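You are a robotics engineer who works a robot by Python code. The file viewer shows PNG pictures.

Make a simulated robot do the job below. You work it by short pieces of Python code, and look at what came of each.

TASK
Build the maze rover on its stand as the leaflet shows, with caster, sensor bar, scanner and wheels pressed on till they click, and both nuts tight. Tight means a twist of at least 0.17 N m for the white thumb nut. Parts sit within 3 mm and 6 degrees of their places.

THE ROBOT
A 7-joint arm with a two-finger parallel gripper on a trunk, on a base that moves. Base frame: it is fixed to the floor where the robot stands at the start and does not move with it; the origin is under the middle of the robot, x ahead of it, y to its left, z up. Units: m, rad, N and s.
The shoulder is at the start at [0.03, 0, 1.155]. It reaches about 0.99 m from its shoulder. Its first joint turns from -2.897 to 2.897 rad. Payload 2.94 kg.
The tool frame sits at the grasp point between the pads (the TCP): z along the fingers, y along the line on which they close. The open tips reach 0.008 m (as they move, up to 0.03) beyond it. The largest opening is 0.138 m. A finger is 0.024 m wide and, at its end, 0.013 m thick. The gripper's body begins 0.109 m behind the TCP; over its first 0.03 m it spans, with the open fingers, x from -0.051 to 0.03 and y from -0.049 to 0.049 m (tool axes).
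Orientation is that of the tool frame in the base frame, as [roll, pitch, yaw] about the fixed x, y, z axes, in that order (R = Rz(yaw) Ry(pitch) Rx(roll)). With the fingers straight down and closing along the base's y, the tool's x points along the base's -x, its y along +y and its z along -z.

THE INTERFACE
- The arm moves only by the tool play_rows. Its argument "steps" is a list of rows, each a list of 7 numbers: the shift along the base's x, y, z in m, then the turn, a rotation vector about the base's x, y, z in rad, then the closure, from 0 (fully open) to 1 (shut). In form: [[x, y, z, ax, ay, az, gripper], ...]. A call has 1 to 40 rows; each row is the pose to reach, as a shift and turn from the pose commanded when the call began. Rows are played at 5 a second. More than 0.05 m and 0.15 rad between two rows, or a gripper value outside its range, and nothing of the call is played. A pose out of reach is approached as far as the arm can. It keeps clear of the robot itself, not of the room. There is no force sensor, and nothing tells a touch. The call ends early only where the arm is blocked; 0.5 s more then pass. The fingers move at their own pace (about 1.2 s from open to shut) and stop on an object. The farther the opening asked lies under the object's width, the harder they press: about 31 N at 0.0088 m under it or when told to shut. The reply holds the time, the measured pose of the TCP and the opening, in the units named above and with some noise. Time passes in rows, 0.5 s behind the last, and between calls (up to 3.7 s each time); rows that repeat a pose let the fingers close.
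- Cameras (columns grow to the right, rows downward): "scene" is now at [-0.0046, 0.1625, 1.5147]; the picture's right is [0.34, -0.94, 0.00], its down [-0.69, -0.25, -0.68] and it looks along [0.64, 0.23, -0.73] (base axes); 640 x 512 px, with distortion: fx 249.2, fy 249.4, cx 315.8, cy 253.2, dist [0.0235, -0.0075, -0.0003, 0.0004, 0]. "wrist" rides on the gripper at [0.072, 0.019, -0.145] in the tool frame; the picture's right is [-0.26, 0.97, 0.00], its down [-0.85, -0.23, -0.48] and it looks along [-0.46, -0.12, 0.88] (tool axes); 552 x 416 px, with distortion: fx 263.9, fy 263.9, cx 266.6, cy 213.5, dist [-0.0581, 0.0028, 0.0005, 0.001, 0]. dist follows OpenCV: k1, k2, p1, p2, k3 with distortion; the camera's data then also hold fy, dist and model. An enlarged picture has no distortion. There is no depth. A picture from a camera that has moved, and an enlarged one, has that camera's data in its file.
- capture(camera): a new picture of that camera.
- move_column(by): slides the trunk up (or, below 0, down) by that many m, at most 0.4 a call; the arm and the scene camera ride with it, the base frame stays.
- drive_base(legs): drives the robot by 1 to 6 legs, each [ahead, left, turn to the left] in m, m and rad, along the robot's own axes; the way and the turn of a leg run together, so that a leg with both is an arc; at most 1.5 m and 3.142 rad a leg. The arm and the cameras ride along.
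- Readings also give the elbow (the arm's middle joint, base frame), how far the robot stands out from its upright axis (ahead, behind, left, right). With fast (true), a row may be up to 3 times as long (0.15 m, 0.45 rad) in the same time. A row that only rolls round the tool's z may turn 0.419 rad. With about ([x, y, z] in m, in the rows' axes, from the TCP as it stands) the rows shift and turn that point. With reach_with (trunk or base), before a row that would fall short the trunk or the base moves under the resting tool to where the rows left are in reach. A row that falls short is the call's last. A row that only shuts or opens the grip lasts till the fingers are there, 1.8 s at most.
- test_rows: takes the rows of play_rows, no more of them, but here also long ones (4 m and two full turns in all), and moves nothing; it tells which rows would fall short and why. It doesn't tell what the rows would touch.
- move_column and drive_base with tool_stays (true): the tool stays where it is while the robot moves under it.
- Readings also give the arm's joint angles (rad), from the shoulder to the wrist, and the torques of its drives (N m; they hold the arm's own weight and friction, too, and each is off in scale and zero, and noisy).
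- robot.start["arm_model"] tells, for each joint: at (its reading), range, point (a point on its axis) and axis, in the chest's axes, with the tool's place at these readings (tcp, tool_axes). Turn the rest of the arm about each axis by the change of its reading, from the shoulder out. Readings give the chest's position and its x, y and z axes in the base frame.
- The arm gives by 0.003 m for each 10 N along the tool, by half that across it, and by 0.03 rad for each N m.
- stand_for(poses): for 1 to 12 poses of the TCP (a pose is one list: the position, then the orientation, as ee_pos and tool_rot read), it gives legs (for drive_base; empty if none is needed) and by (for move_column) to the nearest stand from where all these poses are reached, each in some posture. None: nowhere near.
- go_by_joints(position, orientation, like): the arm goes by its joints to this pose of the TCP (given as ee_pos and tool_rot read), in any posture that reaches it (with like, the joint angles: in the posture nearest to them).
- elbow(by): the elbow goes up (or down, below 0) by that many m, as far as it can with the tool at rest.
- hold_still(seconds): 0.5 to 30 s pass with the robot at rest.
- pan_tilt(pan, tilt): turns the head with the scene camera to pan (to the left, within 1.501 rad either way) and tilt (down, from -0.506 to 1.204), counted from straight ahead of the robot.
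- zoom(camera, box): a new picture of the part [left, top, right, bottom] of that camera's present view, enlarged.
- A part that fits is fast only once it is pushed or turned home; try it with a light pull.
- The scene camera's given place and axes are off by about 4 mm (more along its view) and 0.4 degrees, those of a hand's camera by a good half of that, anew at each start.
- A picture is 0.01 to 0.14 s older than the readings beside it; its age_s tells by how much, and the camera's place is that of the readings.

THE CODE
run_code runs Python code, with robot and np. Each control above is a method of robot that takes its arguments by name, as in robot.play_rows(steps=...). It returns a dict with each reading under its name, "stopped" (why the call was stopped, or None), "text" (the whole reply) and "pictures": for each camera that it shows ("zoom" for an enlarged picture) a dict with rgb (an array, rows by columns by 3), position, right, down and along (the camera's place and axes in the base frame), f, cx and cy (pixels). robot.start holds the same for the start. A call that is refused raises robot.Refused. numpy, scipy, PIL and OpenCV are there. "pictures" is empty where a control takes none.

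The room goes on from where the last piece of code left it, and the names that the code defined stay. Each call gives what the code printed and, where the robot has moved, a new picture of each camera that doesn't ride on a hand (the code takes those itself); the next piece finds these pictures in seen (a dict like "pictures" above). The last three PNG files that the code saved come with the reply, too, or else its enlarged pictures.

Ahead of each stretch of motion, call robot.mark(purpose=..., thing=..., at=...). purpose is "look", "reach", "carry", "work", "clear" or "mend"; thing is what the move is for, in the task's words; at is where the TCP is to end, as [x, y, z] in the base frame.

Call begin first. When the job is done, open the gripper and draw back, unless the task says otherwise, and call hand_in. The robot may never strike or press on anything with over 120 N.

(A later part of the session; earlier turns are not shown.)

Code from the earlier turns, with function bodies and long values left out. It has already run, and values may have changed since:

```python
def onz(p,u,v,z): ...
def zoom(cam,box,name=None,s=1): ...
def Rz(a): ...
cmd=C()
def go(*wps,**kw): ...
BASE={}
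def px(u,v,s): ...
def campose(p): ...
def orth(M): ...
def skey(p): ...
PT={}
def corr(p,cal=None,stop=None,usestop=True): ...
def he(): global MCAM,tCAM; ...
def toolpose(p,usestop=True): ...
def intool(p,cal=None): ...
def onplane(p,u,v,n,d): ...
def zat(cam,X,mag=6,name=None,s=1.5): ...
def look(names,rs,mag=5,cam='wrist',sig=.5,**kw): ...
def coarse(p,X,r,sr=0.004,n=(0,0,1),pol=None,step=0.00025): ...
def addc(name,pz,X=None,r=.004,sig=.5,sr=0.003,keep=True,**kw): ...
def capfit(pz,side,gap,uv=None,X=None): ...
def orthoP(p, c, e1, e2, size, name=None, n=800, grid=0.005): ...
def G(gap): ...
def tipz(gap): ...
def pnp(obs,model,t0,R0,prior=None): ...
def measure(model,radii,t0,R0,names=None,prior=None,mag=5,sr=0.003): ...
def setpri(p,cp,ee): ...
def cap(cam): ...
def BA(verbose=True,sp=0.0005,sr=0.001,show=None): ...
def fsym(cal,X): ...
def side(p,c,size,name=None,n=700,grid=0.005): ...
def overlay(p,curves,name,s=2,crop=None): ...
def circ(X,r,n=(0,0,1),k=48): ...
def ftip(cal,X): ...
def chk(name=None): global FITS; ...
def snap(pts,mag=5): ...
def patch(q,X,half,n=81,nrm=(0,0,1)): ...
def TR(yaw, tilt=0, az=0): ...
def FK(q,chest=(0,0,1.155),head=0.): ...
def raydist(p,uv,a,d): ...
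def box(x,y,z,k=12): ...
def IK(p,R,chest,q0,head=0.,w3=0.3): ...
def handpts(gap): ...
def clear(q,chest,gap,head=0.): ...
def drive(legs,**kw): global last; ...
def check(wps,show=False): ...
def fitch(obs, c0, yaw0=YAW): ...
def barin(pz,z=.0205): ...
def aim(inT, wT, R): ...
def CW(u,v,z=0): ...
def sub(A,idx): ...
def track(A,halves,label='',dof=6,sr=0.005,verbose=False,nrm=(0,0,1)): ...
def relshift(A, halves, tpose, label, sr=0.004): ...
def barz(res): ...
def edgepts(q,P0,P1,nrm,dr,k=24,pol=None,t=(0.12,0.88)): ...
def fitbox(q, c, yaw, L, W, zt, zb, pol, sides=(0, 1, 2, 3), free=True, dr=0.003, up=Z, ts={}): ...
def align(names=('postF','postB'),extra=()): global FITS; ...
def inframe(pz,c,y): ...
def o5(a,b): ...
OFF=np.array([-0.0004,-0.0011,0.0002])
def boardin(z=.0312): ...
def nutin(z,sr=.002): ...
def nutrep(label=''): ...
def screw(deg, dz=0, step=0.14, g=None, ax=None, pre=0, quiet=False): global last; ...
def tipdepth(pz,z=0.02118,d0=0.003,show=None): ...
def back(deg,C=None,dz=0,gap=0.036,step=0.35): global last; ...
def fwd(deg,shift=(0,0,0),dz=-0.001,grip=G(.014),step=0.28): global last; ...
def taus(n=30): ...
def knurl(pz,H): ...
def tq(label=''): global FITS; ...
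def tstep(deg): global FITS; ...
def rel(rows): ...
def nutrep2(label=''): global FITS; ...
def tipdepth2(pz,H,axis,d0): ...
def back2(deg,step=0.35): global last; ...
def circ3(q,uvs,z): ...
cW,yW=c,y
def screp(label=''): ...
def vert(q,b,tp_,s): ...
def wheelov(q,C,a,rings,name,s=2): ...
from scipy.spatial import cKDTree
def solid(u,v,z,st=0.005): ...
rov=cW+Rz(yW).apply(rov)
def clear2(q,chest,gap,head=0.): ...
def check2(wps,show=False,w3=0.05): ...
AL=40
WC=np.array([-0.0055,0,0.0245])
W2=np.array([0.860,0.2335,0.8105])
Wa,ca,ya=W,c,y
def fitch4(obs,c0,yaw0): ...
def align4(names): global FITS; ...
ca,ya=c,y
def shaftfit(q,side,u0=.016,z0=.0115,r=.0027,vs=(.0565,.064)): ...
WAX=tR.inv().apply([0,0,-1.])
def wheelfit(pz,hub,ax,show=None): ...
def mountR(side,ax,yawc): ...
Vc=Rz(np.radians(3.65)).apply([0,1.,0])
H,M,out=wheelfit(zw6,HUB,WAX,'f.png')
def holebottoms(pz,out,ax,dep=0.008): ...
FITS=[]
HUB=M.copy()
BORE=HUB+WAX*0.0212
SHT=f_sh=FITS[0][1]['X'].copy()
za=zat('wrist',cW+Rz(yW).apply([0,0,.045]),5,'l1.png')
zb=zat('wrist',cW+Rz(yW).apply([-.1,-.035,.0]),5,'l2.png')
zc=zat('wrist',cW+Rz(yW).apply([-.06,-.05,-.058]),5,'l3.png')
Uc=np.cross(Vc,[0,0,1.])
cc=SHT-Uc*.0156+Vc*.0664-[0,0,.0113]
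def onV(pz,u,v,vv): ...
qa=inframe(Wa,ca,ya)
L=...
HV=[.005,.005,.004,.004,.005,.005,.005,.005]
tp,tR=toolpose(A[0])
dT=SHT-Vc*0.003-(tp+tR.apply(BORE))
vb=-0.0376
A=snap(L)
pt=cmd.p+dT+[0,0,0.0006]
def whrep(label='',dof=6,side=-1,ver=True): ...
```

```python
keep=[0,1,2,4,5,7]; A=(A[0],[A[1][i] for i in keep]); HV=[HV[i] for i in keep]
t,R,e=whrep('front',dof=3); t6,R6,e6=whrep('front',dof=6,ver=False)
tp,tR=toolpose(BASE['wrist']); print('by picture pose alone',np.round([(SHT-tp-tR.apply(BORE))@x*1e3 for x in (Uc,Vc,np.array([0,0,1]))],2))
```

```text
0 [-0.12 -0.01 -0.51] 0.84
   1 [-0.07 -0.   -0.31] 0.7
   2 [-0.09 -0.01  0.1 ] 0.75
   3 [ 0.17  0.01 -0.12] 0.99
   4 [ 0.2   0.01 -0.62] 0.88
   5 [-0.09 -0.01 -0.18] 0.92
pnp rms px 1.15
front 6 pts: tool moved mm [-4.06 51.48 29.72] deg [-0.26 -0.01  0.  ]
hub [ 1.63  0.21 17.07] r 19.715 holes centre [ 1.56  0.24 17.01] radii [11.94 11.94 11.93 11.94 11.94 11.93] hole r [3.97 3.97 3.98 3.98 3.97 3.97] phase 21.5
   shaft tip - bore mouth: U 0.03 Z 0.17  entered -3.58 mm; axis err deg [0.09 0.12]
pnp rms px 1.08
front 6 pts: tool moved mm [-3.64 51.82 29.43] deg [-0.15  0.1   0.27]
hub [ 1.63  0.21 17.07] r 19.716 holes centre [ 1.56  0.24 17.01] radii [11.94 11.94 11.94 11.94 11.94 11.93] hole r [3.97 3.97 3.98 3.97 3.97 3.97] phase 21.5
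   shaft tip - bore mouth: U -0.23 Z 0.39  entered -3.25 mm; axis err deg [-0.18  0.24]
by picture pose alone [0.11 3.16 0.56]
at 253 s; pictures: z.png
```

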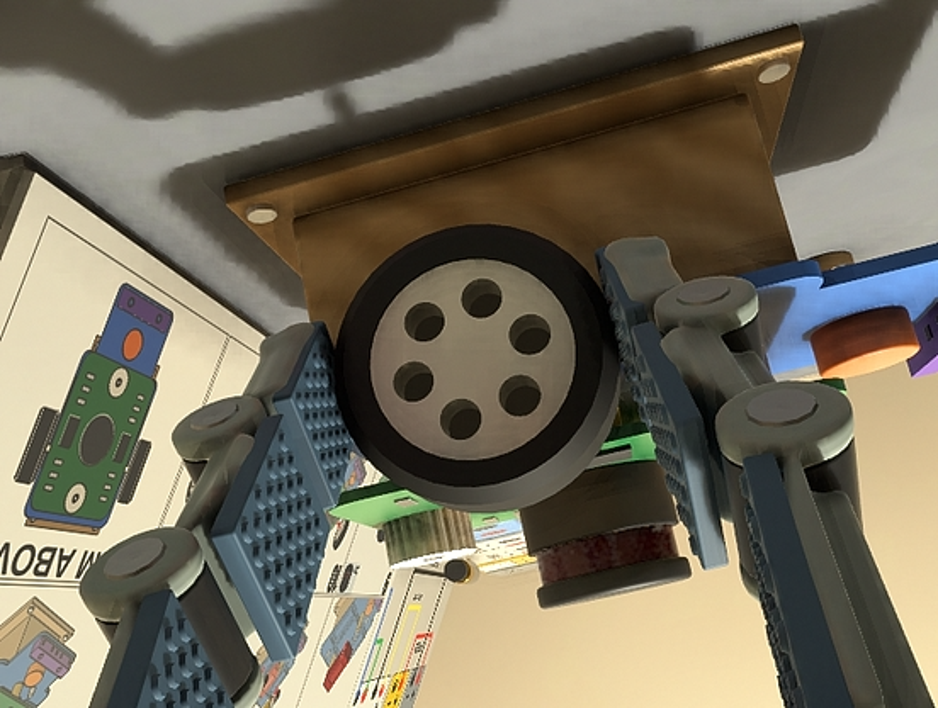

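```python
tp,tR=toolpose(BASE['wrist']); eavg=0.5*(e+e6)
SHT=tp+tR.apply(BORE)+eavg; cc=SHT-Uc*.0156+Vc*.0664-[0,0,.0113]
def CC(u,v,z): return cc+Uc*u+Vc*v+np.array([0,0,z])
pzz=zat('wrist',tp+tR.apply(HUB),2.2)
def onV2(pz,u,v,vv,s=1.7): return onplane(corr(pz),u/s,v/s,Vc,cc@Vc+vv)
LC=[onV2(pzz,541,598,-.0014),onV2(pzz,688,567,-.0014),onV2(pzz,530,553,-.0014),CC(-.1165,-.0376,.010),CC(-.1175,-.0376,0),CC(-.102,-.0376,.006),onV2(pzz,340,505,-.048),onV2(pzz,820,275,-.040)]
HC=[.005,.005,.004,.005,.005,.005,.004,.005]
LS=[onV2(pzz,262,214,-.0412),onV2(pzz,773,70,-.0412),onV2(pzz,230,195,-.047),onV2(pzz,798,35,-.047),onV2(pzz,745,97,-.034)]; HS=[.005]*5
A=snap(LC); HV=HC; AS=snap(LS)
p0=cmd.p.copy()
robot.mark(purpose='work',thing='wheel',at=[float(v) for v in p0+Vc*0.0135])
go((p0+Vc*0.0025+[0,0,0.0002],None,None),(p0+Vc*0.0065+[0,0,0.0002],None,None,0.0014))
def both(label,side=-1,ver=False):
    t,R,e=whrep(label,dof=6,side=side,ver=ver); ts,Rs_=track(AS,HS,'  vs stand',nrm=Vc,verbose=ver)
    b=t+R.apply(BORE); bs=ts+Rs_.apply(BORE); b0=toolpose(A[0])[0]+toolpose(A[0])[1].apply(BORE)
    ax=(Uc,Vc,np.array([0,0,1.]))
    print('   bore moved vs rover',np.round([(b-b0)@x*1e3 for x in ax],2),'vs stand',np.round([(bs-b0)@x*1e3 for x in ax],2),'cmd',np.round([(cmd.p-p0)@x*1e3 for x in ax],2),'rover tilt deg',np.round(np.degrees((Rs_*R.inv()).as_rotvec()),2))
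    return t,R,e
t,R,e=both('in',ver=True)
```

```text
t 253.8 pos [0.5718, 0.2903, 0.8851] err mm [ 0.6 -2.3 -1.3] rot err deg [ 0.21  0.07 -0.02] gap 0.0551 stopped None
   q [1.077, 0.998, 0.787, 2.096, 0.168, 0.707, -2.208] tau [-0.81, -14.05, 5.8, -1.67, 0.7, 0.92, 0.05]
   extra {"joints allow a turn about the tool's z of": [6.109, -1.92]}
   0 [ 0.04  0.   -0.6 ] 0.99
   1 [ 0.3   0.02 -0.62] 0.86
   2 [0.07 0.   0.05] 0.83
   3 [ 0.01  0.   -1.14] 1.0
   4 [ 0.03  0.   -1.23] 0.97
   5 [ 0.15  0.01 -1.23] 0.75
   6 [-2.78 -0.18 -0.64] 0.69
   7 [ 0.1   0.01 -1.03] 0.79
pnp rms px 4.77
in 8 pts: tool moved mm [-0.22  6.66  1.68] deg [-0.86 -0.17  0.05]
hub [ 1.63  0.22 17.07] r 19.714 holes centre [ 1.56  0.24 17.01] radii [11.94 11.94 11.93 11.94 11.94 11.93] hole r [3.97 3.98 3.98 3.97 3.97 3.97] phase 21.5
   shaft tip - bore mouth: U -0.30 Z -0.90  entered 3.06 mm; axis err deg [ 0.04 -0.75]
   0 [ 0.53  0.03 -0.48] 0.98
   1 [ 0.34  0.02 -1.08] 0.97
   2 [ 0.56  0.04 -0.47] 0.92
   3 [ 0.35  0.02 -1.14] 0.98
   4 [ 0.25  0.02 -1.11] 0.93
pnp rms px 0.19
  vs stand 5 pts: tool moved mm [-0.53  6.89  0.2 ] deg [ 0.06  0.03 -0.03]
   bore moved vs rover [0.2  6.48 1.18] vs stand [-0.08  6.92  0.23] cmd [0.  6.5 0.2] rover tilt deg [ 0.92  0.2  -0.08]
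at 254 s; pictures: scene, z.png
```

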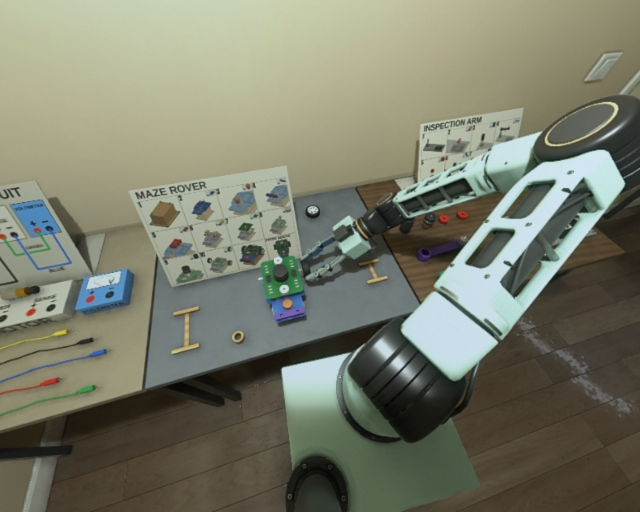

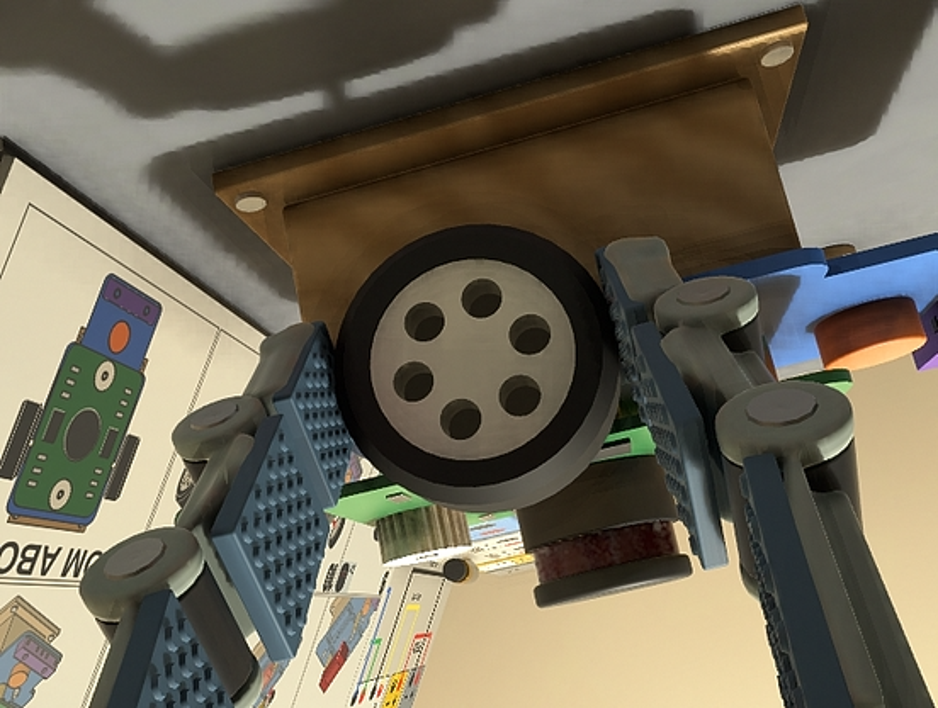

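```python
keep=[0,1,3,4,5,7]; A=(A[0],[A[1][i] for i in keep]); HV=[HV[i] for i in keep]
go((p0+Vc*0.0135+[0,0,0.0002],None,None,0.0018))
t,R,e=both('in',ver=True)
```

```text
t 255.5 pos [0.5703, 0.2982, 0.8871] err mm [-0.5 -1.4  0.7] rot err deg [-0.02 -0.02 -0.23] gap 0.0551 stopped None
   q [1.07, 0.998, 0.792, 2.107, 0.173, 0.689, -2.203] tau [-0.84, -14.07, 6.15, 0.12, 0.82, 1.19, -0.02]
   extra {"joints allow a turn about the tool's z of": [5.934, -1.92]}
   0 [-0.2  -0.01  0.02] 0.99
   1 [ 0.86  0.05 -0.03] 0.64
   2 [ 0.23  0.01 -0.2 ] 0.99
   3 [ 0.21  0.01 -0.3 ] 0.96
   4 [ 0.35  0.02 -0.23] 0.74
   5 [ 0.19  0.01 -0.15] 0.73
pnp rms px 1.5
in 6 pts: tool moved mm [-1.09 13.37  0.33] deg [-0.15 -0.04 -0.11]
hub [ 1.63  0.21 17.07] r 19.714 holes centre [ 1.56  0.23 17.01] radii [11.94 11.94 11.93 11.94 11.94 11.93] hole r [3.97 3.97 3.98 3.98 3.97 3.97] phase 21.5
   shaft tip - bore mouth: U 0.06 Z 0.04  entered 9.97 mm; axis err deg [ 0.19 -0.03]
   0 [0.01 0.   0.28] 0.97
   1 [0.19 0.01 0.01] 0.96
   2 [0.02 0.   0.28] 0.91
   3 [ 0.15  0.01 -0.08] 0.97
   4 [ 0.    0.   -0.11] 0.91
pnp rms px 0.33
  vs stand 5 pts: tool moved mm [-0.87 13.34  0.17] deg [-0.04 -0.03 -0.12]
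   bore moved vs rover [-0.17 13.38  0.25] vs stand [ 0.05 13.36  0.14] cmd [-0.  13.5  0.2] rover tilt deg [ 0.11  0.01 -0.01]
at 256 s; pictures: scene, z.png
```

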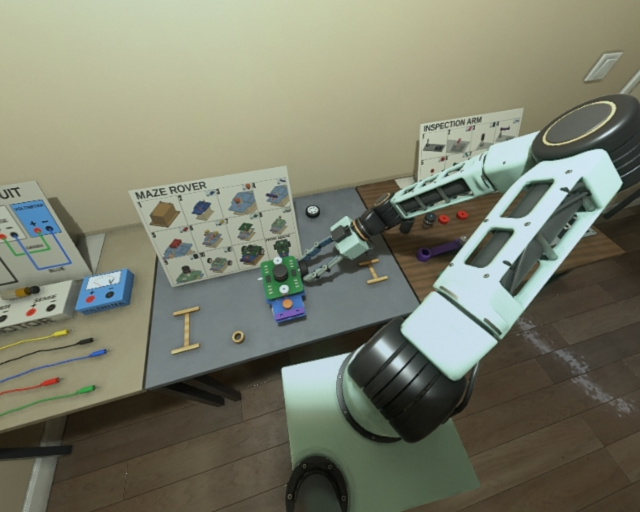

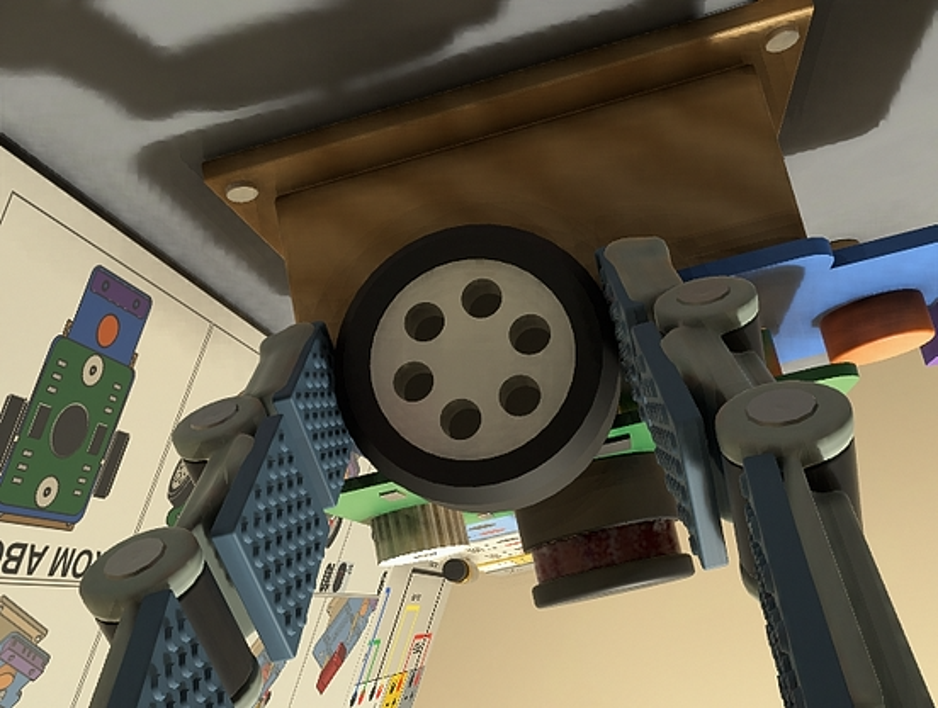

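```python
go((p0+Vc*0.016+[0,0,-0.0007],None,None,0.001))
t,R,e=both('press',ver=True)
zat('scene',CC(.0156,-.06,.0115),6,'s.png',1.5)
```

```text
t 256.3 pos [0.5702, 0.2993, 0.8872] err mm [-0.4 -2.8  1.7] rot err deg [ 0.26  0.08 -0.13] gap 0.0551 stopped None
   q [1.066, 1.0, 0.794, 2.105, 0.173, 0.689, -2.201] tau [-3.02, -12.65, 6.59, 0.66, 0.96, 1.27, 0.14]
   extra {"joints allow a turn about the tool's z of": [5.934, -1.92]}
   0 [-1.1  -0.07  0.14] 0.99
   1 rejected 0.5632306
   2 [-0.47 -0.03  0.28] 0.99
   3 [-0.51 -0.03  0.2 ] 0.96
   4 [-0.31 -0.02  0.19] 0.75
   5 [-0.49 -0.03  0.25] 0.73
pnp rms px 0.46
press 5 pts: tool moved mm [-0.86 13.96  0.46] deg [ 0.01  0.03 -0.19]
hub [ 1.63  0.2  17.07] r 19.716 holes centre [ 1.56  0.23 17.01] radii [11.94 11.94 11.93 11.94 11.94 11.93] hole r [3.97 3.97 3.98 3.97 3.97 3.97] phase 21.5
   shaft tip - bore mouth: U -0.24 Z -0.18  entered 10.58 mm; axis err deg [0.28 0.13]
   0 [-1.22 -0.08  0.6 ] 0.97
   1 [-0.63 -0.04  0.58] 0.96
   2 [-1.21 -0.08  0.62] 0.91
   3 [-0.67 -0.04  0.52] 0.98
   4 [-0.86 -0.05  0.42] 0.9
pnp rms px 0.36
  vs stand 5 pts: tool moved mm [-0.4  14.41  0.29] deg [0.12 0.06 0.1 ]
   bore moved vs rover [ 0.13 13.99  0.46] vs stand [ 0.44 14.43  0.36] cmd [-0.  16.  -0.7] rover tilt deg [0.11 0.04 0.29]
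at 256 s; pictures: scene, z.png, s.png
```

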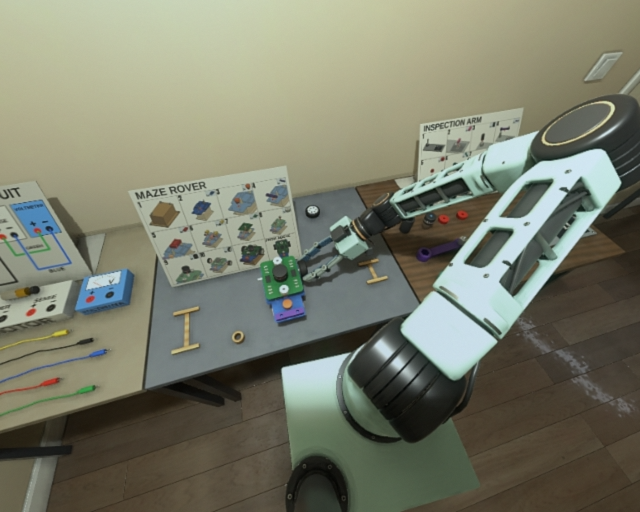

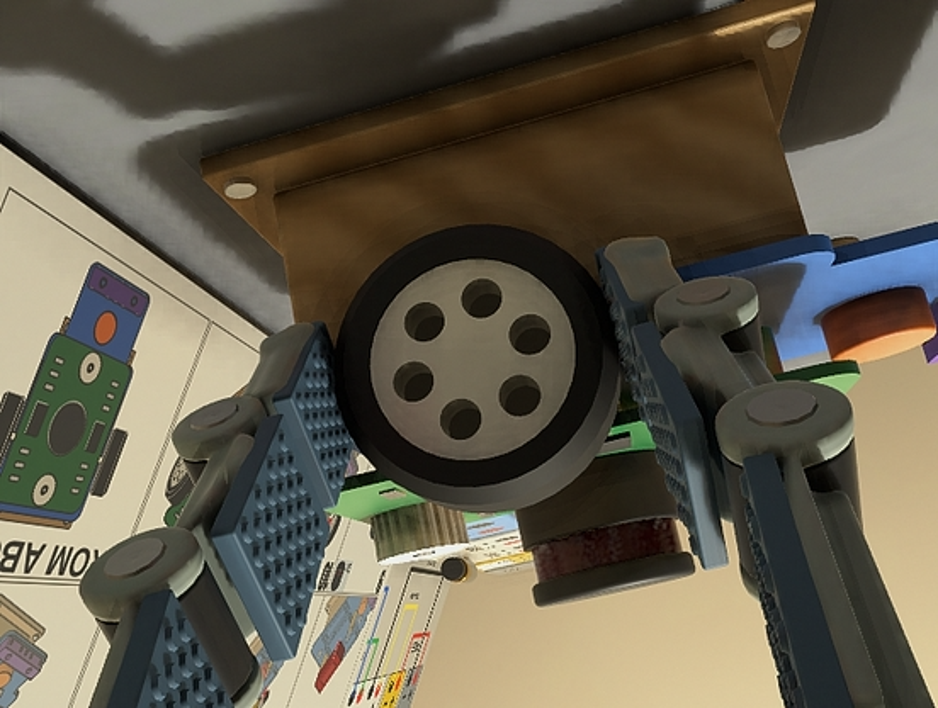

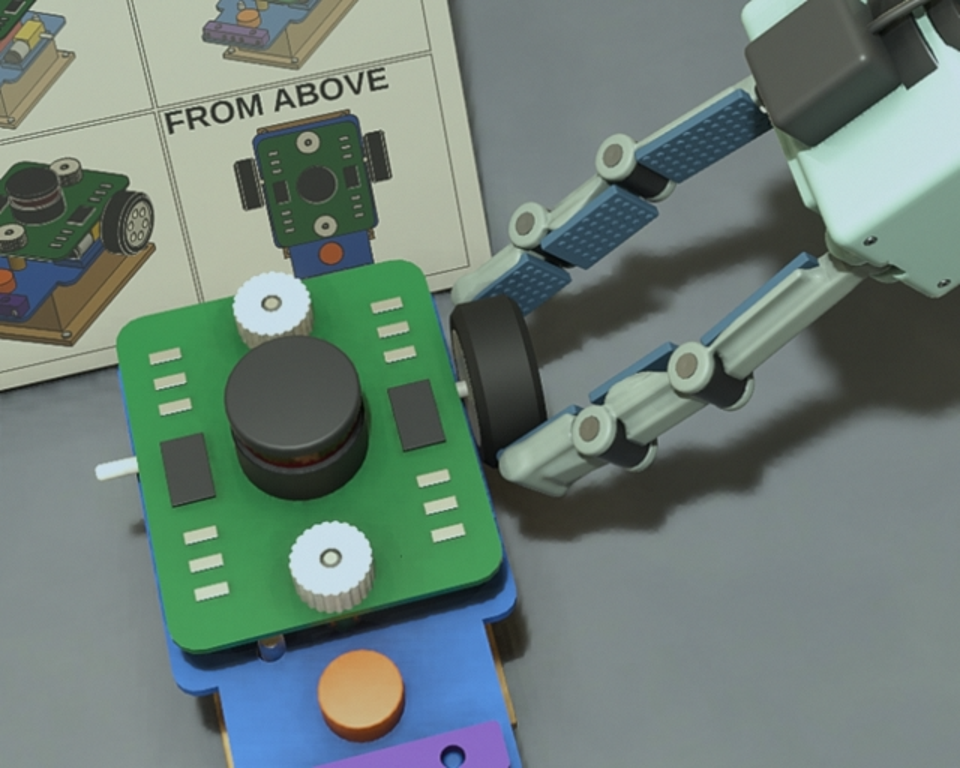

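```python
go((p0+Vc*0.018+[0,0,-0.0013],None,None,0.001))
t,R,e=both('press')
zsA=zat('scene',CC(.0156,-.06,.0115),6,'s.png',1.5)
```

```text
t 257.1 pos [0.5702, 0.2994, 0.8872] err mm [-0.3 -4.7  2.3] rot err deg [ 0.26  0.08 -0.13] gap 0.0551 stopped None
   q [1.066, 1.0, 0.794, 2.107, 0.171, 0.688, -2.199] tau [-3.78, -10.59, 6.36, 1.51, 0.89, 1.28, -0.01]
   extra {"joints allow a turn about the tool's z of": [5.934, -1.92]}
pnp rms px 0.44
press 5 pts: tool moved mm [-0.78 14.09  0.45] deg [-0.06  0.02 -0.11]
hub [ 1.62  0.21 17.06] r 19.712 holes centre [ 1.56  0.23 17.01] radii [11.94 11.94 11.93 11.94 11.94 11.93] hole r [3.97 3.97 3.98 3.97 3.97 3.97] phase 21.5
   shaft tip - bore mouth: U -0.28 Z -0.14  entered 10.69 mm; axis err deg [0.19 0.06]
pnp rms px 0.37
  vs stand 5 pts: tool moved mm [-0.42 14.46  0.34] deg [0.05 0.02 0.14]
   bore moved vs rover [ 0.17 14.1   0.42] vs stand [ 0.41 14.46  0.38] cmd [ 0.  18.  -1.3] rover tilt deg [ 0.11 -0.    0.25]
at 257 s; pictures: scene, z.png, s.png
```

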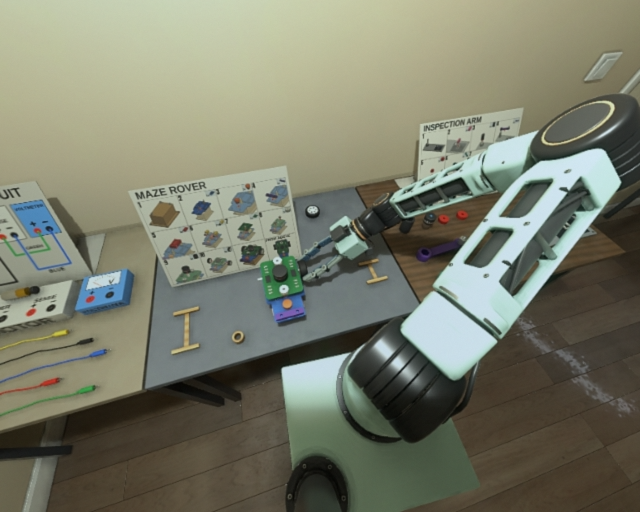

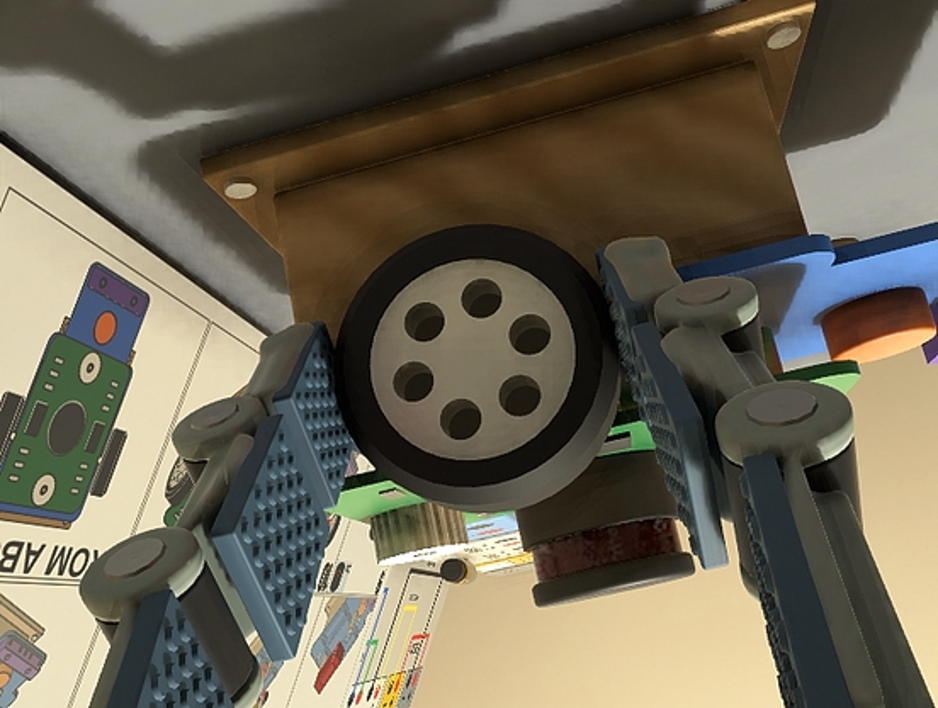

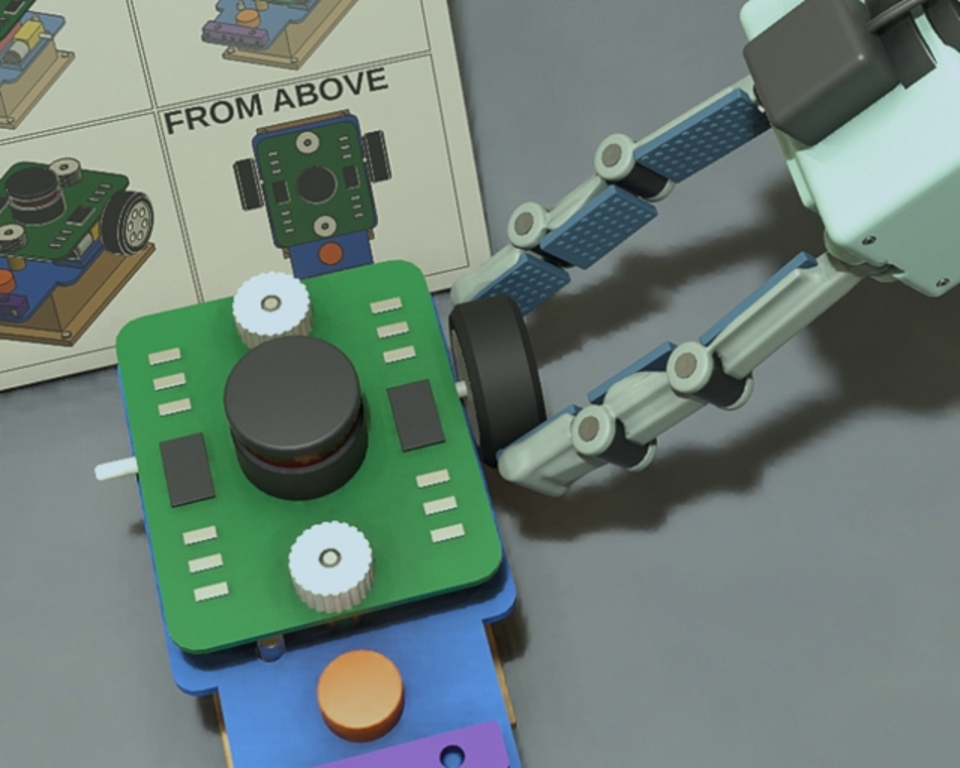

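```python
go((p0+Vc*0.0140+[0,0,0.0001],None,None,0.002),(p0+Vc*0.0115+[0,0,0.0004],None,None,0.0013))
t,R,e=both('pull')
zsB=zat('scene',CC(.0156,-.06,.0115),6,'s.png',1.5)
```

```text
t 258.9 pos [0.5695, 0.298, 0.8864] err mm [-1.4  0.4 -0.2] rot err deg [ 0.26  0.15 -0.16] gap 0.0551 stopped None
   q [1.072, 1.0, 0.794, 2.103, 0.169, 0.695, -2.201] tau [-0.4, -14.19, 5.14, -2.08, 0.57, 0.74, 0.08]
   extra {"joints allow a turn about the tool's z of": [5.934, -1.92]}
pnp rms px 1.56
pull 6 pts: tool moved mm [-0.73 13.41  0.67] deg [-0.1   0.02  0.12]
hub [ 1.63  0.21 17.07] r 19.712 holes centre [ 1.56  0.24 17.01] radii [11.94 11.94 11.93 11.94 11.94 11.93] hole r [3.97 3.98 3.98 3.98 3.97 3.97] phase 21.5
   shaft tip - bore mouth: U -0.15 Z -0.33  entered 9.99 mm; axis err deg [-0.03  0.02]
pnp rms px 0.38
  vs stand 5 pts: tool moved mm [-1.   12.94  0.45] deg [0.05 0.05 0.01]
   bore moved vs rover [ 0.05 13.4   0.62] vs stand [-0.19 12.99  0.48] cmd [ 0.  11.5  0.4] rover tilt deg [ 0.15  0.03 -0.11]
at 259 s; pictures: scene, z.png, s.png
```

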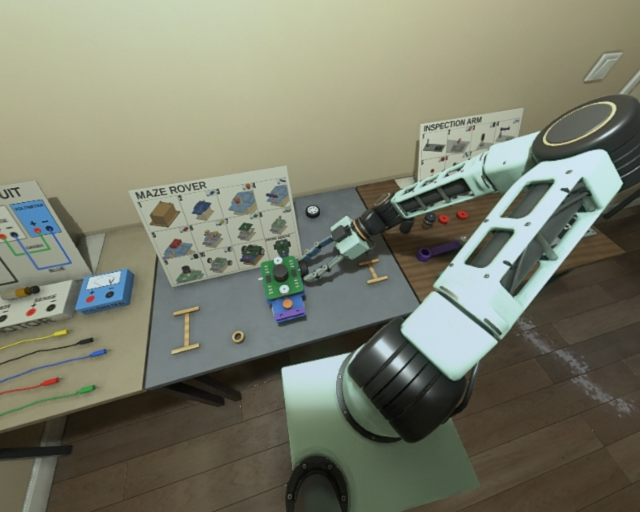

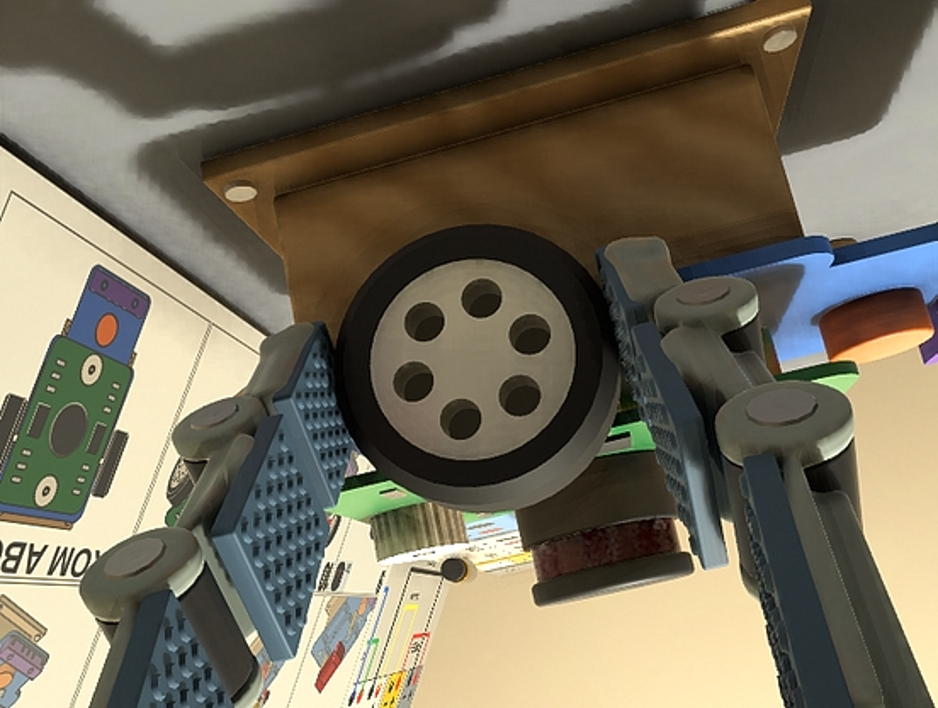

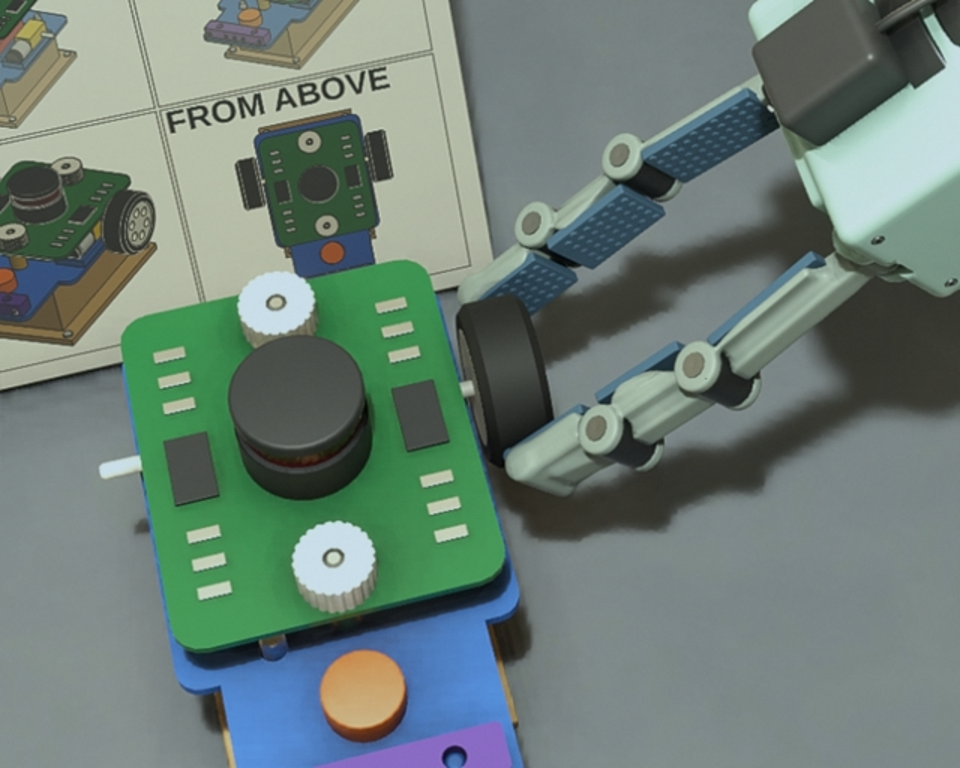

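```python
S=cap('scene'); qs=corr(S)
zn=zoom('scene',[385,105,485,185],'s.png',1.3)
B=onz(qs,415,208,0.8); F_=onz(qs,395,181,0.8); print('neighbour leaflet bottom-left',B,'foot',F_)
for zt in (1.0,1.03,1.066): print(zt,onz(qs,421,124,zt))
Rm2=TR(-90,90-AL,-90); SH2=CC(.0165,.0664,.0113); pm2=aim(BORE,SH2,Rm2)-OFF
for psi in (30,45,60):
    Rp2=TR(psi-180,AL,psi); pp2=aim(WC,W2,Rp2)
    q,e_=IK(pp2,Rp2,last['chest position'],np.array([0.3,0.8,0,1.6,0.6,1.2,1.5]),0,0.05); k=FK(q,last['chest position'])
    print(psi,np.round(pp2,3),np.round(q,2),round(e_,4),'wrist',np.round(k['P'][5],3),{a:round(float(b),3) for a,b in clear2(q,last['chest position'],.07).items()})
q,e_=IK(pm2,Rm2,last['chest position'],np.array([-1.2,0.8,-0.5,1.8,-0.3,0.8,2.3]),0,0.02); print(np.round(pm2,3),np.round(q,2),e_,{a:round(float(b),3) for a,b in clear2(q,last['chest position'],.056).items()})
```

```text
neighbour leaflet bottom-left [ 0.8086 -0.1718  0.8   ] foot [ 0.9809 -0.1566  0.8   ]
1.0 [ 1.057  -0.2377  1.    ]
1.03 [ 1.0051 -0.2021  1.03  ]
1.066 [ 0.9428 -0.1593  1.066 ]
30 [0.85  0.227 0.833] [0.23 0.95 0.   1.72 1.65 0.49 0.79] 0.0 wrist [0.706 0.129 1.041] {'hand_leaf': 0.086, 'fore_leaf': 0.168, 'wrist_leaf': 0.112, 'wall': 0.081, 'low': 0.804, 'hand_rov': 0.167, 'hand_oth': 0.172, 'arm_rov': 0.183, 'arm_low': 0.92}
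45 [0.852 0.225 0.833] [0.28 1.02 0.   1.55 1.25 0.66 0.94] 0.0 wrist [0.738 0.092 1.041] {'hand_leaf': 0.098, 'fore_leaf': 0.195, 'wrist_leaf': 0.137, 'wall': 0.073, 'low': 0.804, 'hand_rov': 0.18, 'hand_oth': 0.182, 'arm_rov': 0.214, 'arm_low': 0.92}
60 [0.855 0.223 0.833] [0.3  1.11 0.   1.33 0.98 0.87 0.99] 0.0 wrist [0.779 0.066 1.041] {'hand_leaf': 0.113, 'fore_leaf': 0.215, 'wrist_leaf': 0.159, 'wall': 0.065, 'low': 0.804, 'hand_rov': 0.191, 'hand_oth': 0.197, 'arm_rov': 0.243, 'arm_low': 0.92}
[0.559 0.488 0.886] [-0.94  1.   -0.    1.49 -0.52  1.41  2.74] 1.2146894579231346e-13 {'hand_leaf': 0.064, 'fore_leaf': 0.167, 'wrist_leaf': 0.131, 'wall': 0.344, 'low': 0.858, 'hand_rov': 0.015, 'hand_oth': 0.079, 'arm_rov': 0.161, 'arm_low': 0.952}
at 259 s; pictures: s.png
```

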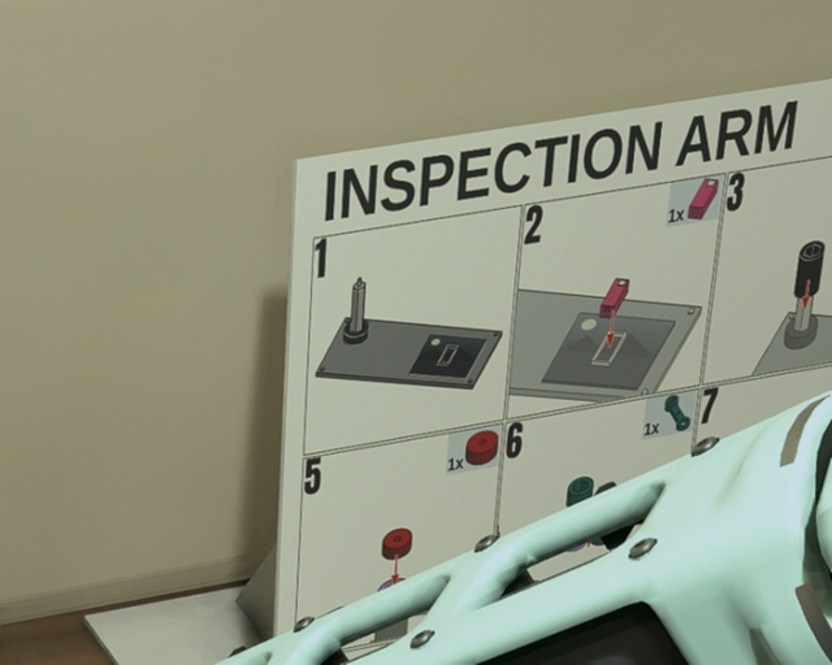

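```python
wheelR=CC(.0156,-.067,.0113); 
e1_=np.linspace(0,2*np.pi,40); disc=np.vstack([wheelR+Vc*dv+r_*(np.cos(e1_)[:,None]*Uc+np.sin(e1_)[:,None]*np.array([0,0,1.])) for dv in (-.0105,0,.0105) for r_ in (.014,.028)])
RK=cKDTree(np.vstack([rov,disc]))
Rp2=TR(-120,AL,60); pp2c=aim(WC,W2,Rp2)-OFF
pn=p0+Vc*0.0135+[0,0,0.0003]
wpsA=[(pn,None,None,0.002),(None,None,G(.070))]
wpsB=[(pn-Vc*0.02+[0,0,0.004],None,None,0.012),(pn-Vc*0.05+[0,0,0.015],None,None,0.02)]
wpsC=[(np.array([0.66,0.205,0.915]),TR(20,45,80),None,0.03,.149),(np.array([0.77,0.20,0.905]),TR(-50,42,70),None,0.03,.149),(pp2c+[-0.004,-0.002,0.042],TR(-115,40,61),None,0.03,.149),(pp2c+[0,0,0.028],Rp2,None,0.02)]
check2(wpsA+wpsB+wpsC,True)
```

```text
[0.571 0.299 0.887] [ 0.39  0.77  0.    2.11  0.94  1.01 -2.86] {'hand_leaf': 0.073, 'low': 0.858, 'hand_rov': 0.002, 'hand_oth': 0.089, 'arm_rov': 0.127, '-ik': -0.0}
[0.571 0.3   0.886] [ 0.39  0.77  0.    2.11  0.95  1.01 -2.86] {'hand_leaf': 0.073, 'low': 0.858, 'hand_rov': 0.001, 'hand_oth': 0.089, 'arm_rov': 0.126, '-ik': -0.0}
[0.571 0.3   0.886] [ 0.39  0.77  0.    2.11  0.95  1.01 -2.86] {'hand_leaf': 0.062, 'low': 0.859, 'hand_rov': 0.002, 'hand_oth': 0.089, 'arm_rov': 0.126, '-ik': -0.0}
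[0.571 0.29  0.888] [ 0.41  0.77 -0.    2.1   0.92  1.02 -2.85] {'hand_leaf': 0.065, 'low': 0.861, 'hand_rov': 0.002, 'hand_oth': 0.091, 'arm_rov': 0.135, '-ik': -0.0}
[0.572 0.28  0.89 ] [ 0.43  0.77 -0.    2.08  0.9   1.04 -2.84] {'hand_leaf': 0.068, 'low': 0.863, 'hand_rov': 0.002, 'hand_oth': 0.093, 'arm_rov': 0.145, '-ik': -0.0}
[0.573 0.265 0.896] [ 0.46  0.76 -0.    2.06  0.86  1.06 -2.83] {'hand_leaf': 0.075, 'low': 0.869, 'hand_rov': 0.016, 'hand_oth': 0.099, 'arm_rov': 0.161, '-ik': -0.0}
[0.574 0.25  0.901] [ 0.49  0.75 -0.    2.04  0.82  1.09 -2.81] {'hand_leaf': 0.084, 'low': 0.874, 'hand_rov': 0.031, 'hand_oth': 0.104, 'arm_rov': 0.176, '-ik': -0.0}
[0.585 0.244 0.903] [ 0.5   0.76 -0.    2.01  0.83  1.09 -2.66] {'hand_leaf': 0.079, 'low': 0.871, 'hand_rov': 0.034, 'hand_oth': 0.107, 'arm_rov': 0.183, '-ik': -0.0}
[0.595 0.239 0.905] [ 0.5   0.76 -0.    1.99  0.84  1.1  -2.5 ] {'hand_leaf': 0.077, 'low': 0.868, 'hand_rov': 0.035, 'hand_oth': 0.112, 'arm_rov': 0.189, '-ik': -0.0}
[0.606 0.233 0.907] [ 0.5   0.76 -0.    1.97  0.84  1.1  -2.35] {'hand_leaf': 0.079, 'low': 0.866, 'hand_rov': 0.037, 'hand_oth': 0.118, 'arm_rov': 0.195, '-ik': -0.0}
[0.617 0.227 0.908] [ 0.51  0.76 -0.    1.95  0.85  1.1  -2.19] {'hand_leaf': 0.084, 'low': 0.864, 'hand_rov': 0.041, 'hand_oth': 0.117, 'arm_rov': 0.202, '-ik': -0.0}
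[0.628 0.222 0.91 ] [ 0.5   0.76 -0.    1.92  0.85  1.09 -2.03] {'hand_leaf': 0.09, 'low': 0.862, 'hand_rov': 0.049, 'hand_oth': 0.113, 'arm_rov': 0.208, '-ik': -0.0}
[0.638 0.216 0.912] [ 0.5   0.76 -0.    1.9   0.85  1.09 -1.87] {'hand_leaf': 0.093, 'low': 0.862, 'hand_rov': 0.057, 'hand_oth': 0.109, 'arm_rov': 0.215, '-ik': -0.0}
[0.649 0.211 0.913] [ 0.5   0.76 -0.    1.87  0.84  1.09 -1.7 ] {'hand_leaf': 0.092, 'low': 0.861, 'hand_rov': 0.065, 'hand_oth': 0.107, 'arm_rov': 0.221, '-ik': -0.0}
[0.66  0.205 0.915] [ 0.49  0.77 -0.    1.84  0.83  1.08 -1.53] {'hand_leaf': 0.089, 'low': 0.861, 'hand_rov': 0.076, 'hand_oth': 0.105, 'arm_rov': 0.228, '-ik': -0.0}
[0.674 0.204 0.914] [ 0.49  0.78 -0.    1.81  0.85  1.08 -1.38] {'hand_leaf': 0.076, 'low': 0.859, 'hand_rov': 0.087, 'hand_oth': 0.107, 'arm_rov': 0.231, '-ik': -0.0}
[0.688 0.204 0.913] [ 0.48  0.8  -0.    1.78  0.86  1.08 -1.22] {'hand_leaf': 0.067, 'low': 0.858, 'hand_rov': 0.096, 'hand_oth': 0.109, 'arm_rov': 0.233, '-ik': -0.0}
[0.701 0.203 0.911] [ 0.47  0.81 -0.    1.74  0.88  1.07 -1.06] {'hand_leaf': 0.062, 'low': 0.857, 'hand_rov': 0.107, 'hand_oth': 0.112, 'arm_rov': 0.236, '-ik': -0.0}
[0.715 0.202 0.91 ] [ 0.46  0.83 -0.    1.71  0.89  1.06 -0.9 ] {'hand_leaf': 0.061, 'low': 0.856, 'hand_rov': 0.121, 'hand_oth': 0.117, 'arm_rov': 0.24, '-ik': -0.0}
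[0.729 0.202 0.909] [ 0.45  0.84 -0.    1.68  0.89  1.05 -0.73] {'hand_leaf': 0.061, 'low': 0.854, 'hand_rov': 0.137, 'hand_oth': 0.122, 'arm_rov': 0.243, '-ik': -0.0}
[0.742 0.201 0.908] [ 0.43  0.86 -0.    1.64  0.9   1.04 -0.57] {'hand_leaf': 0.067, 'low': 0.853, 'hand_rov': 0.154, 'hand_oth': 0.129, 'arm_rov': 0.247, '-ik': -0.0}
[0.756 0.201 0.906] [ 0.42  0.87 -0.    1.61  0.89  1.03 -0.4 ] {'hand_leaf': 0.079, 'low': 0.852, 'hand_rov': 0.166, 'hand_oth': 0.137, 'arm_rov': 0.252, '-ik': -0.0}
[0.77  0.2   0.905] [ 0.41  0.89 -0.    1.57  0.89  1.03 -0.22] {'hand_leaf': 0.094, 'low': 0.852, 'hand_rov': 0.172, 'hand_oth': 0.146, 'arm_rov': 0.257, '-ik': -0.0}
[0.78  0.203 0.901] [ 0.4   0.9  -0.    1.54  0.9   1.01 -0.08] {'hand_leaf': 0.106, 'low': 0.85, 'hand_rov': 0.171, 'hand_oth': 0.154, 'arm_rov': 0.256, '-ik': -0.0}
[0.79  0.206 0.897] [ 0.39  0.92 -0.    1.52  0.92  1.    0.06] {'hand_leaf': 0.11, 'low': 0.848, 'hand_rov': 0.17, 'hand_oth': 0.163, 'arm_rov': 0.256, '-ik': -0.0}
[0.801 0.208 0.894] [ 0.37  0.94 -0.    1.5   0.93  0.99  0.2 ] {'hand_leaf': 0.107, 'low': 0.846, 'hand_rov': 0.171, 'hand_oth': 0.169, 'arm_rov': 0.256, '-ik': -0.0}
[0.811 0.211 0.89 ] [ 0.36  0.95 -0.    1.48  0.94  0.97  0.35] {'hand_leaf': 0.106, 'low': 0.845, 'hand_rov': 0.17, 'hand_oth': 0.175, 'arm_rov': 0.256, '-ik': -0.0}
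[0.821 0.214 0.886] [ 0.35  0.97 -0.    1.45  0.94  0.96  0.5 ] {'hand_leaf': 0.102, 'low': 0.844, 'hand_rov': 0.171, 'hand_oth': 0.183, 'arm_rov': 0.256, '-ik': -0.0}
[0.831 0.217 0.882] [ 0.34  0.99 -0.    1.43  0.95  0.94  0.65] {'hand_leaf': 0.099, 'low': 0.844, 'hand_rov': 0.174, 'hand_oth': 0.192, 'arm_rov': 0.255, '-ik': -0.0}
[0.841 0.219 0.878] [ 0.32  1.   -0.    1.4   0.94  0.93  0.81] {'hand_leaf': 0.098, 'low': 0.843, 'hand_rov': 0.179, 'hand_oth': 0.203, 'arm_rov': 0.256, '-ik': -0.0}
[0.851 0.222 0.875] [ 0.31  1.02 -0.    1.36  0.94  0.91  0.97] {'hand_leaf': 0.1, 'low': 0.843, 'hand_rov': 0.187, 'hand_oth': 0.215, 'arm_rov': 0.256, '-ik': -0.0}
[0.855 0.224 0.861] [ 0.3   1.05 -0.    1.35  0.96  0.89  1.03] {'hand_leaf': 0.103, 'low': 0.831, 'hand_rov': 0.191, 'hand_oth': 0.212, 'arm_rov': 0.251, '-ik': -0.0}
{'hand_leaf': 0.061, 'fore_leaf': 0.217, 'wrist_leaf': 0.156, 'wall': 0.064, 'low': 0.831, 'hand_rov': 0.001, 'hand_oth': 0.089, 'arm_rov': 0.126, 'arm_low': 0.947, '-ik': -0.0} q end [ 0.3   1.05 -0.    1.35  0.96  0.89  1.03]
every row is in reach
at 259 s; pictures: scene
```

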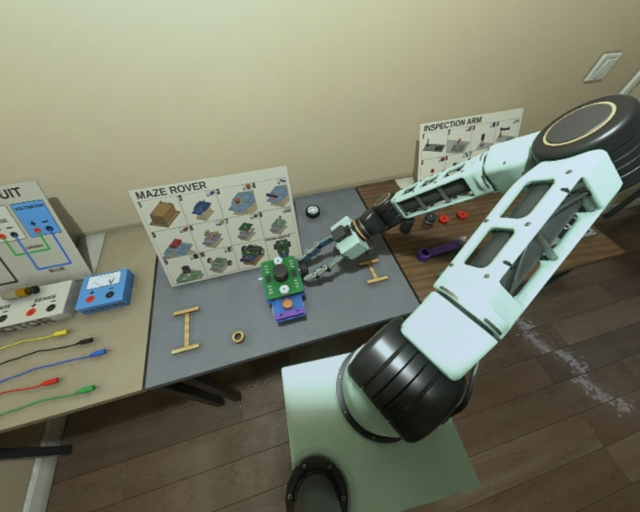

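```python
robot.mark(purpose='clear',thing='wheel',at=[float(v) for v in wpsB[-1][0]])
go(*wpsA,*wpsB)
zat('scene',CC(.0156,-.04,.0115),6,'s.png',1.4)
W=cap('wrist'); zR=zat('wrist',CC(.0156,-.07,.0115),3,'z0.png',1.3)
robot.mark(purpose='reach',thing='second wheel',at=[float(v) for v in pp2c])
go(*wpsC)
W=cap('wrist'); tp,tR=toolpose(W); FITS=[]
zw=zat('wrist',W2,2.8,'z.png')
fw=addc('wh2',zw,np.array([W2[0],W2[1],0.8208]),r=.0197,sr=.003,keep=False); print(fw['X'],fw['r'], 'centre in tool',np.round(tR.inv().apply(fw['X']-[0,0,.0103]-tp)*1e3,2),tp)
```

```text
t 261.0 pos [0.5745, 0.2474, 0.9012] err mm [ 0.5 -2.3 -0.3] rot err deg [ 0.26  0.15 -0.16] gap 0.0705 stopped None
   q [1.133, 0.962, 0.766, 2.033, 0.161, 0.834, -2.239] tau [-1.01, -14.27, 5.41, -2.2, 0.77, 0.81, 0.03]
   extra {"joints allow a turn about the tool's z of": [6.109, -1.745]}
t 266.3 pos [0.8552, 0.2233, 0.8619] err mm [-0.2 -0.9  1.3] rot err deg [ 0.05  0.25 -0.11] gap 0.0705 stopped None
   q [0.312, 1.051, 0.016, 1.349, 0.942, 0.885, 1.044] tau [-0.04, -23.21, 1.33, -6.13, 0.85, 0.5, -0.05]
   extra {"joints allow a turn about the tool's z of": [2.094, -5.061]}
[0.8604 0.2339 0.8208] 0.01979122692443847 centre in tool [-23.45   0.01  46.26] [0.8554 0.2232 0.861 ]
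at 266 s; pictures: scene, s.png, z0.png, z.png
```

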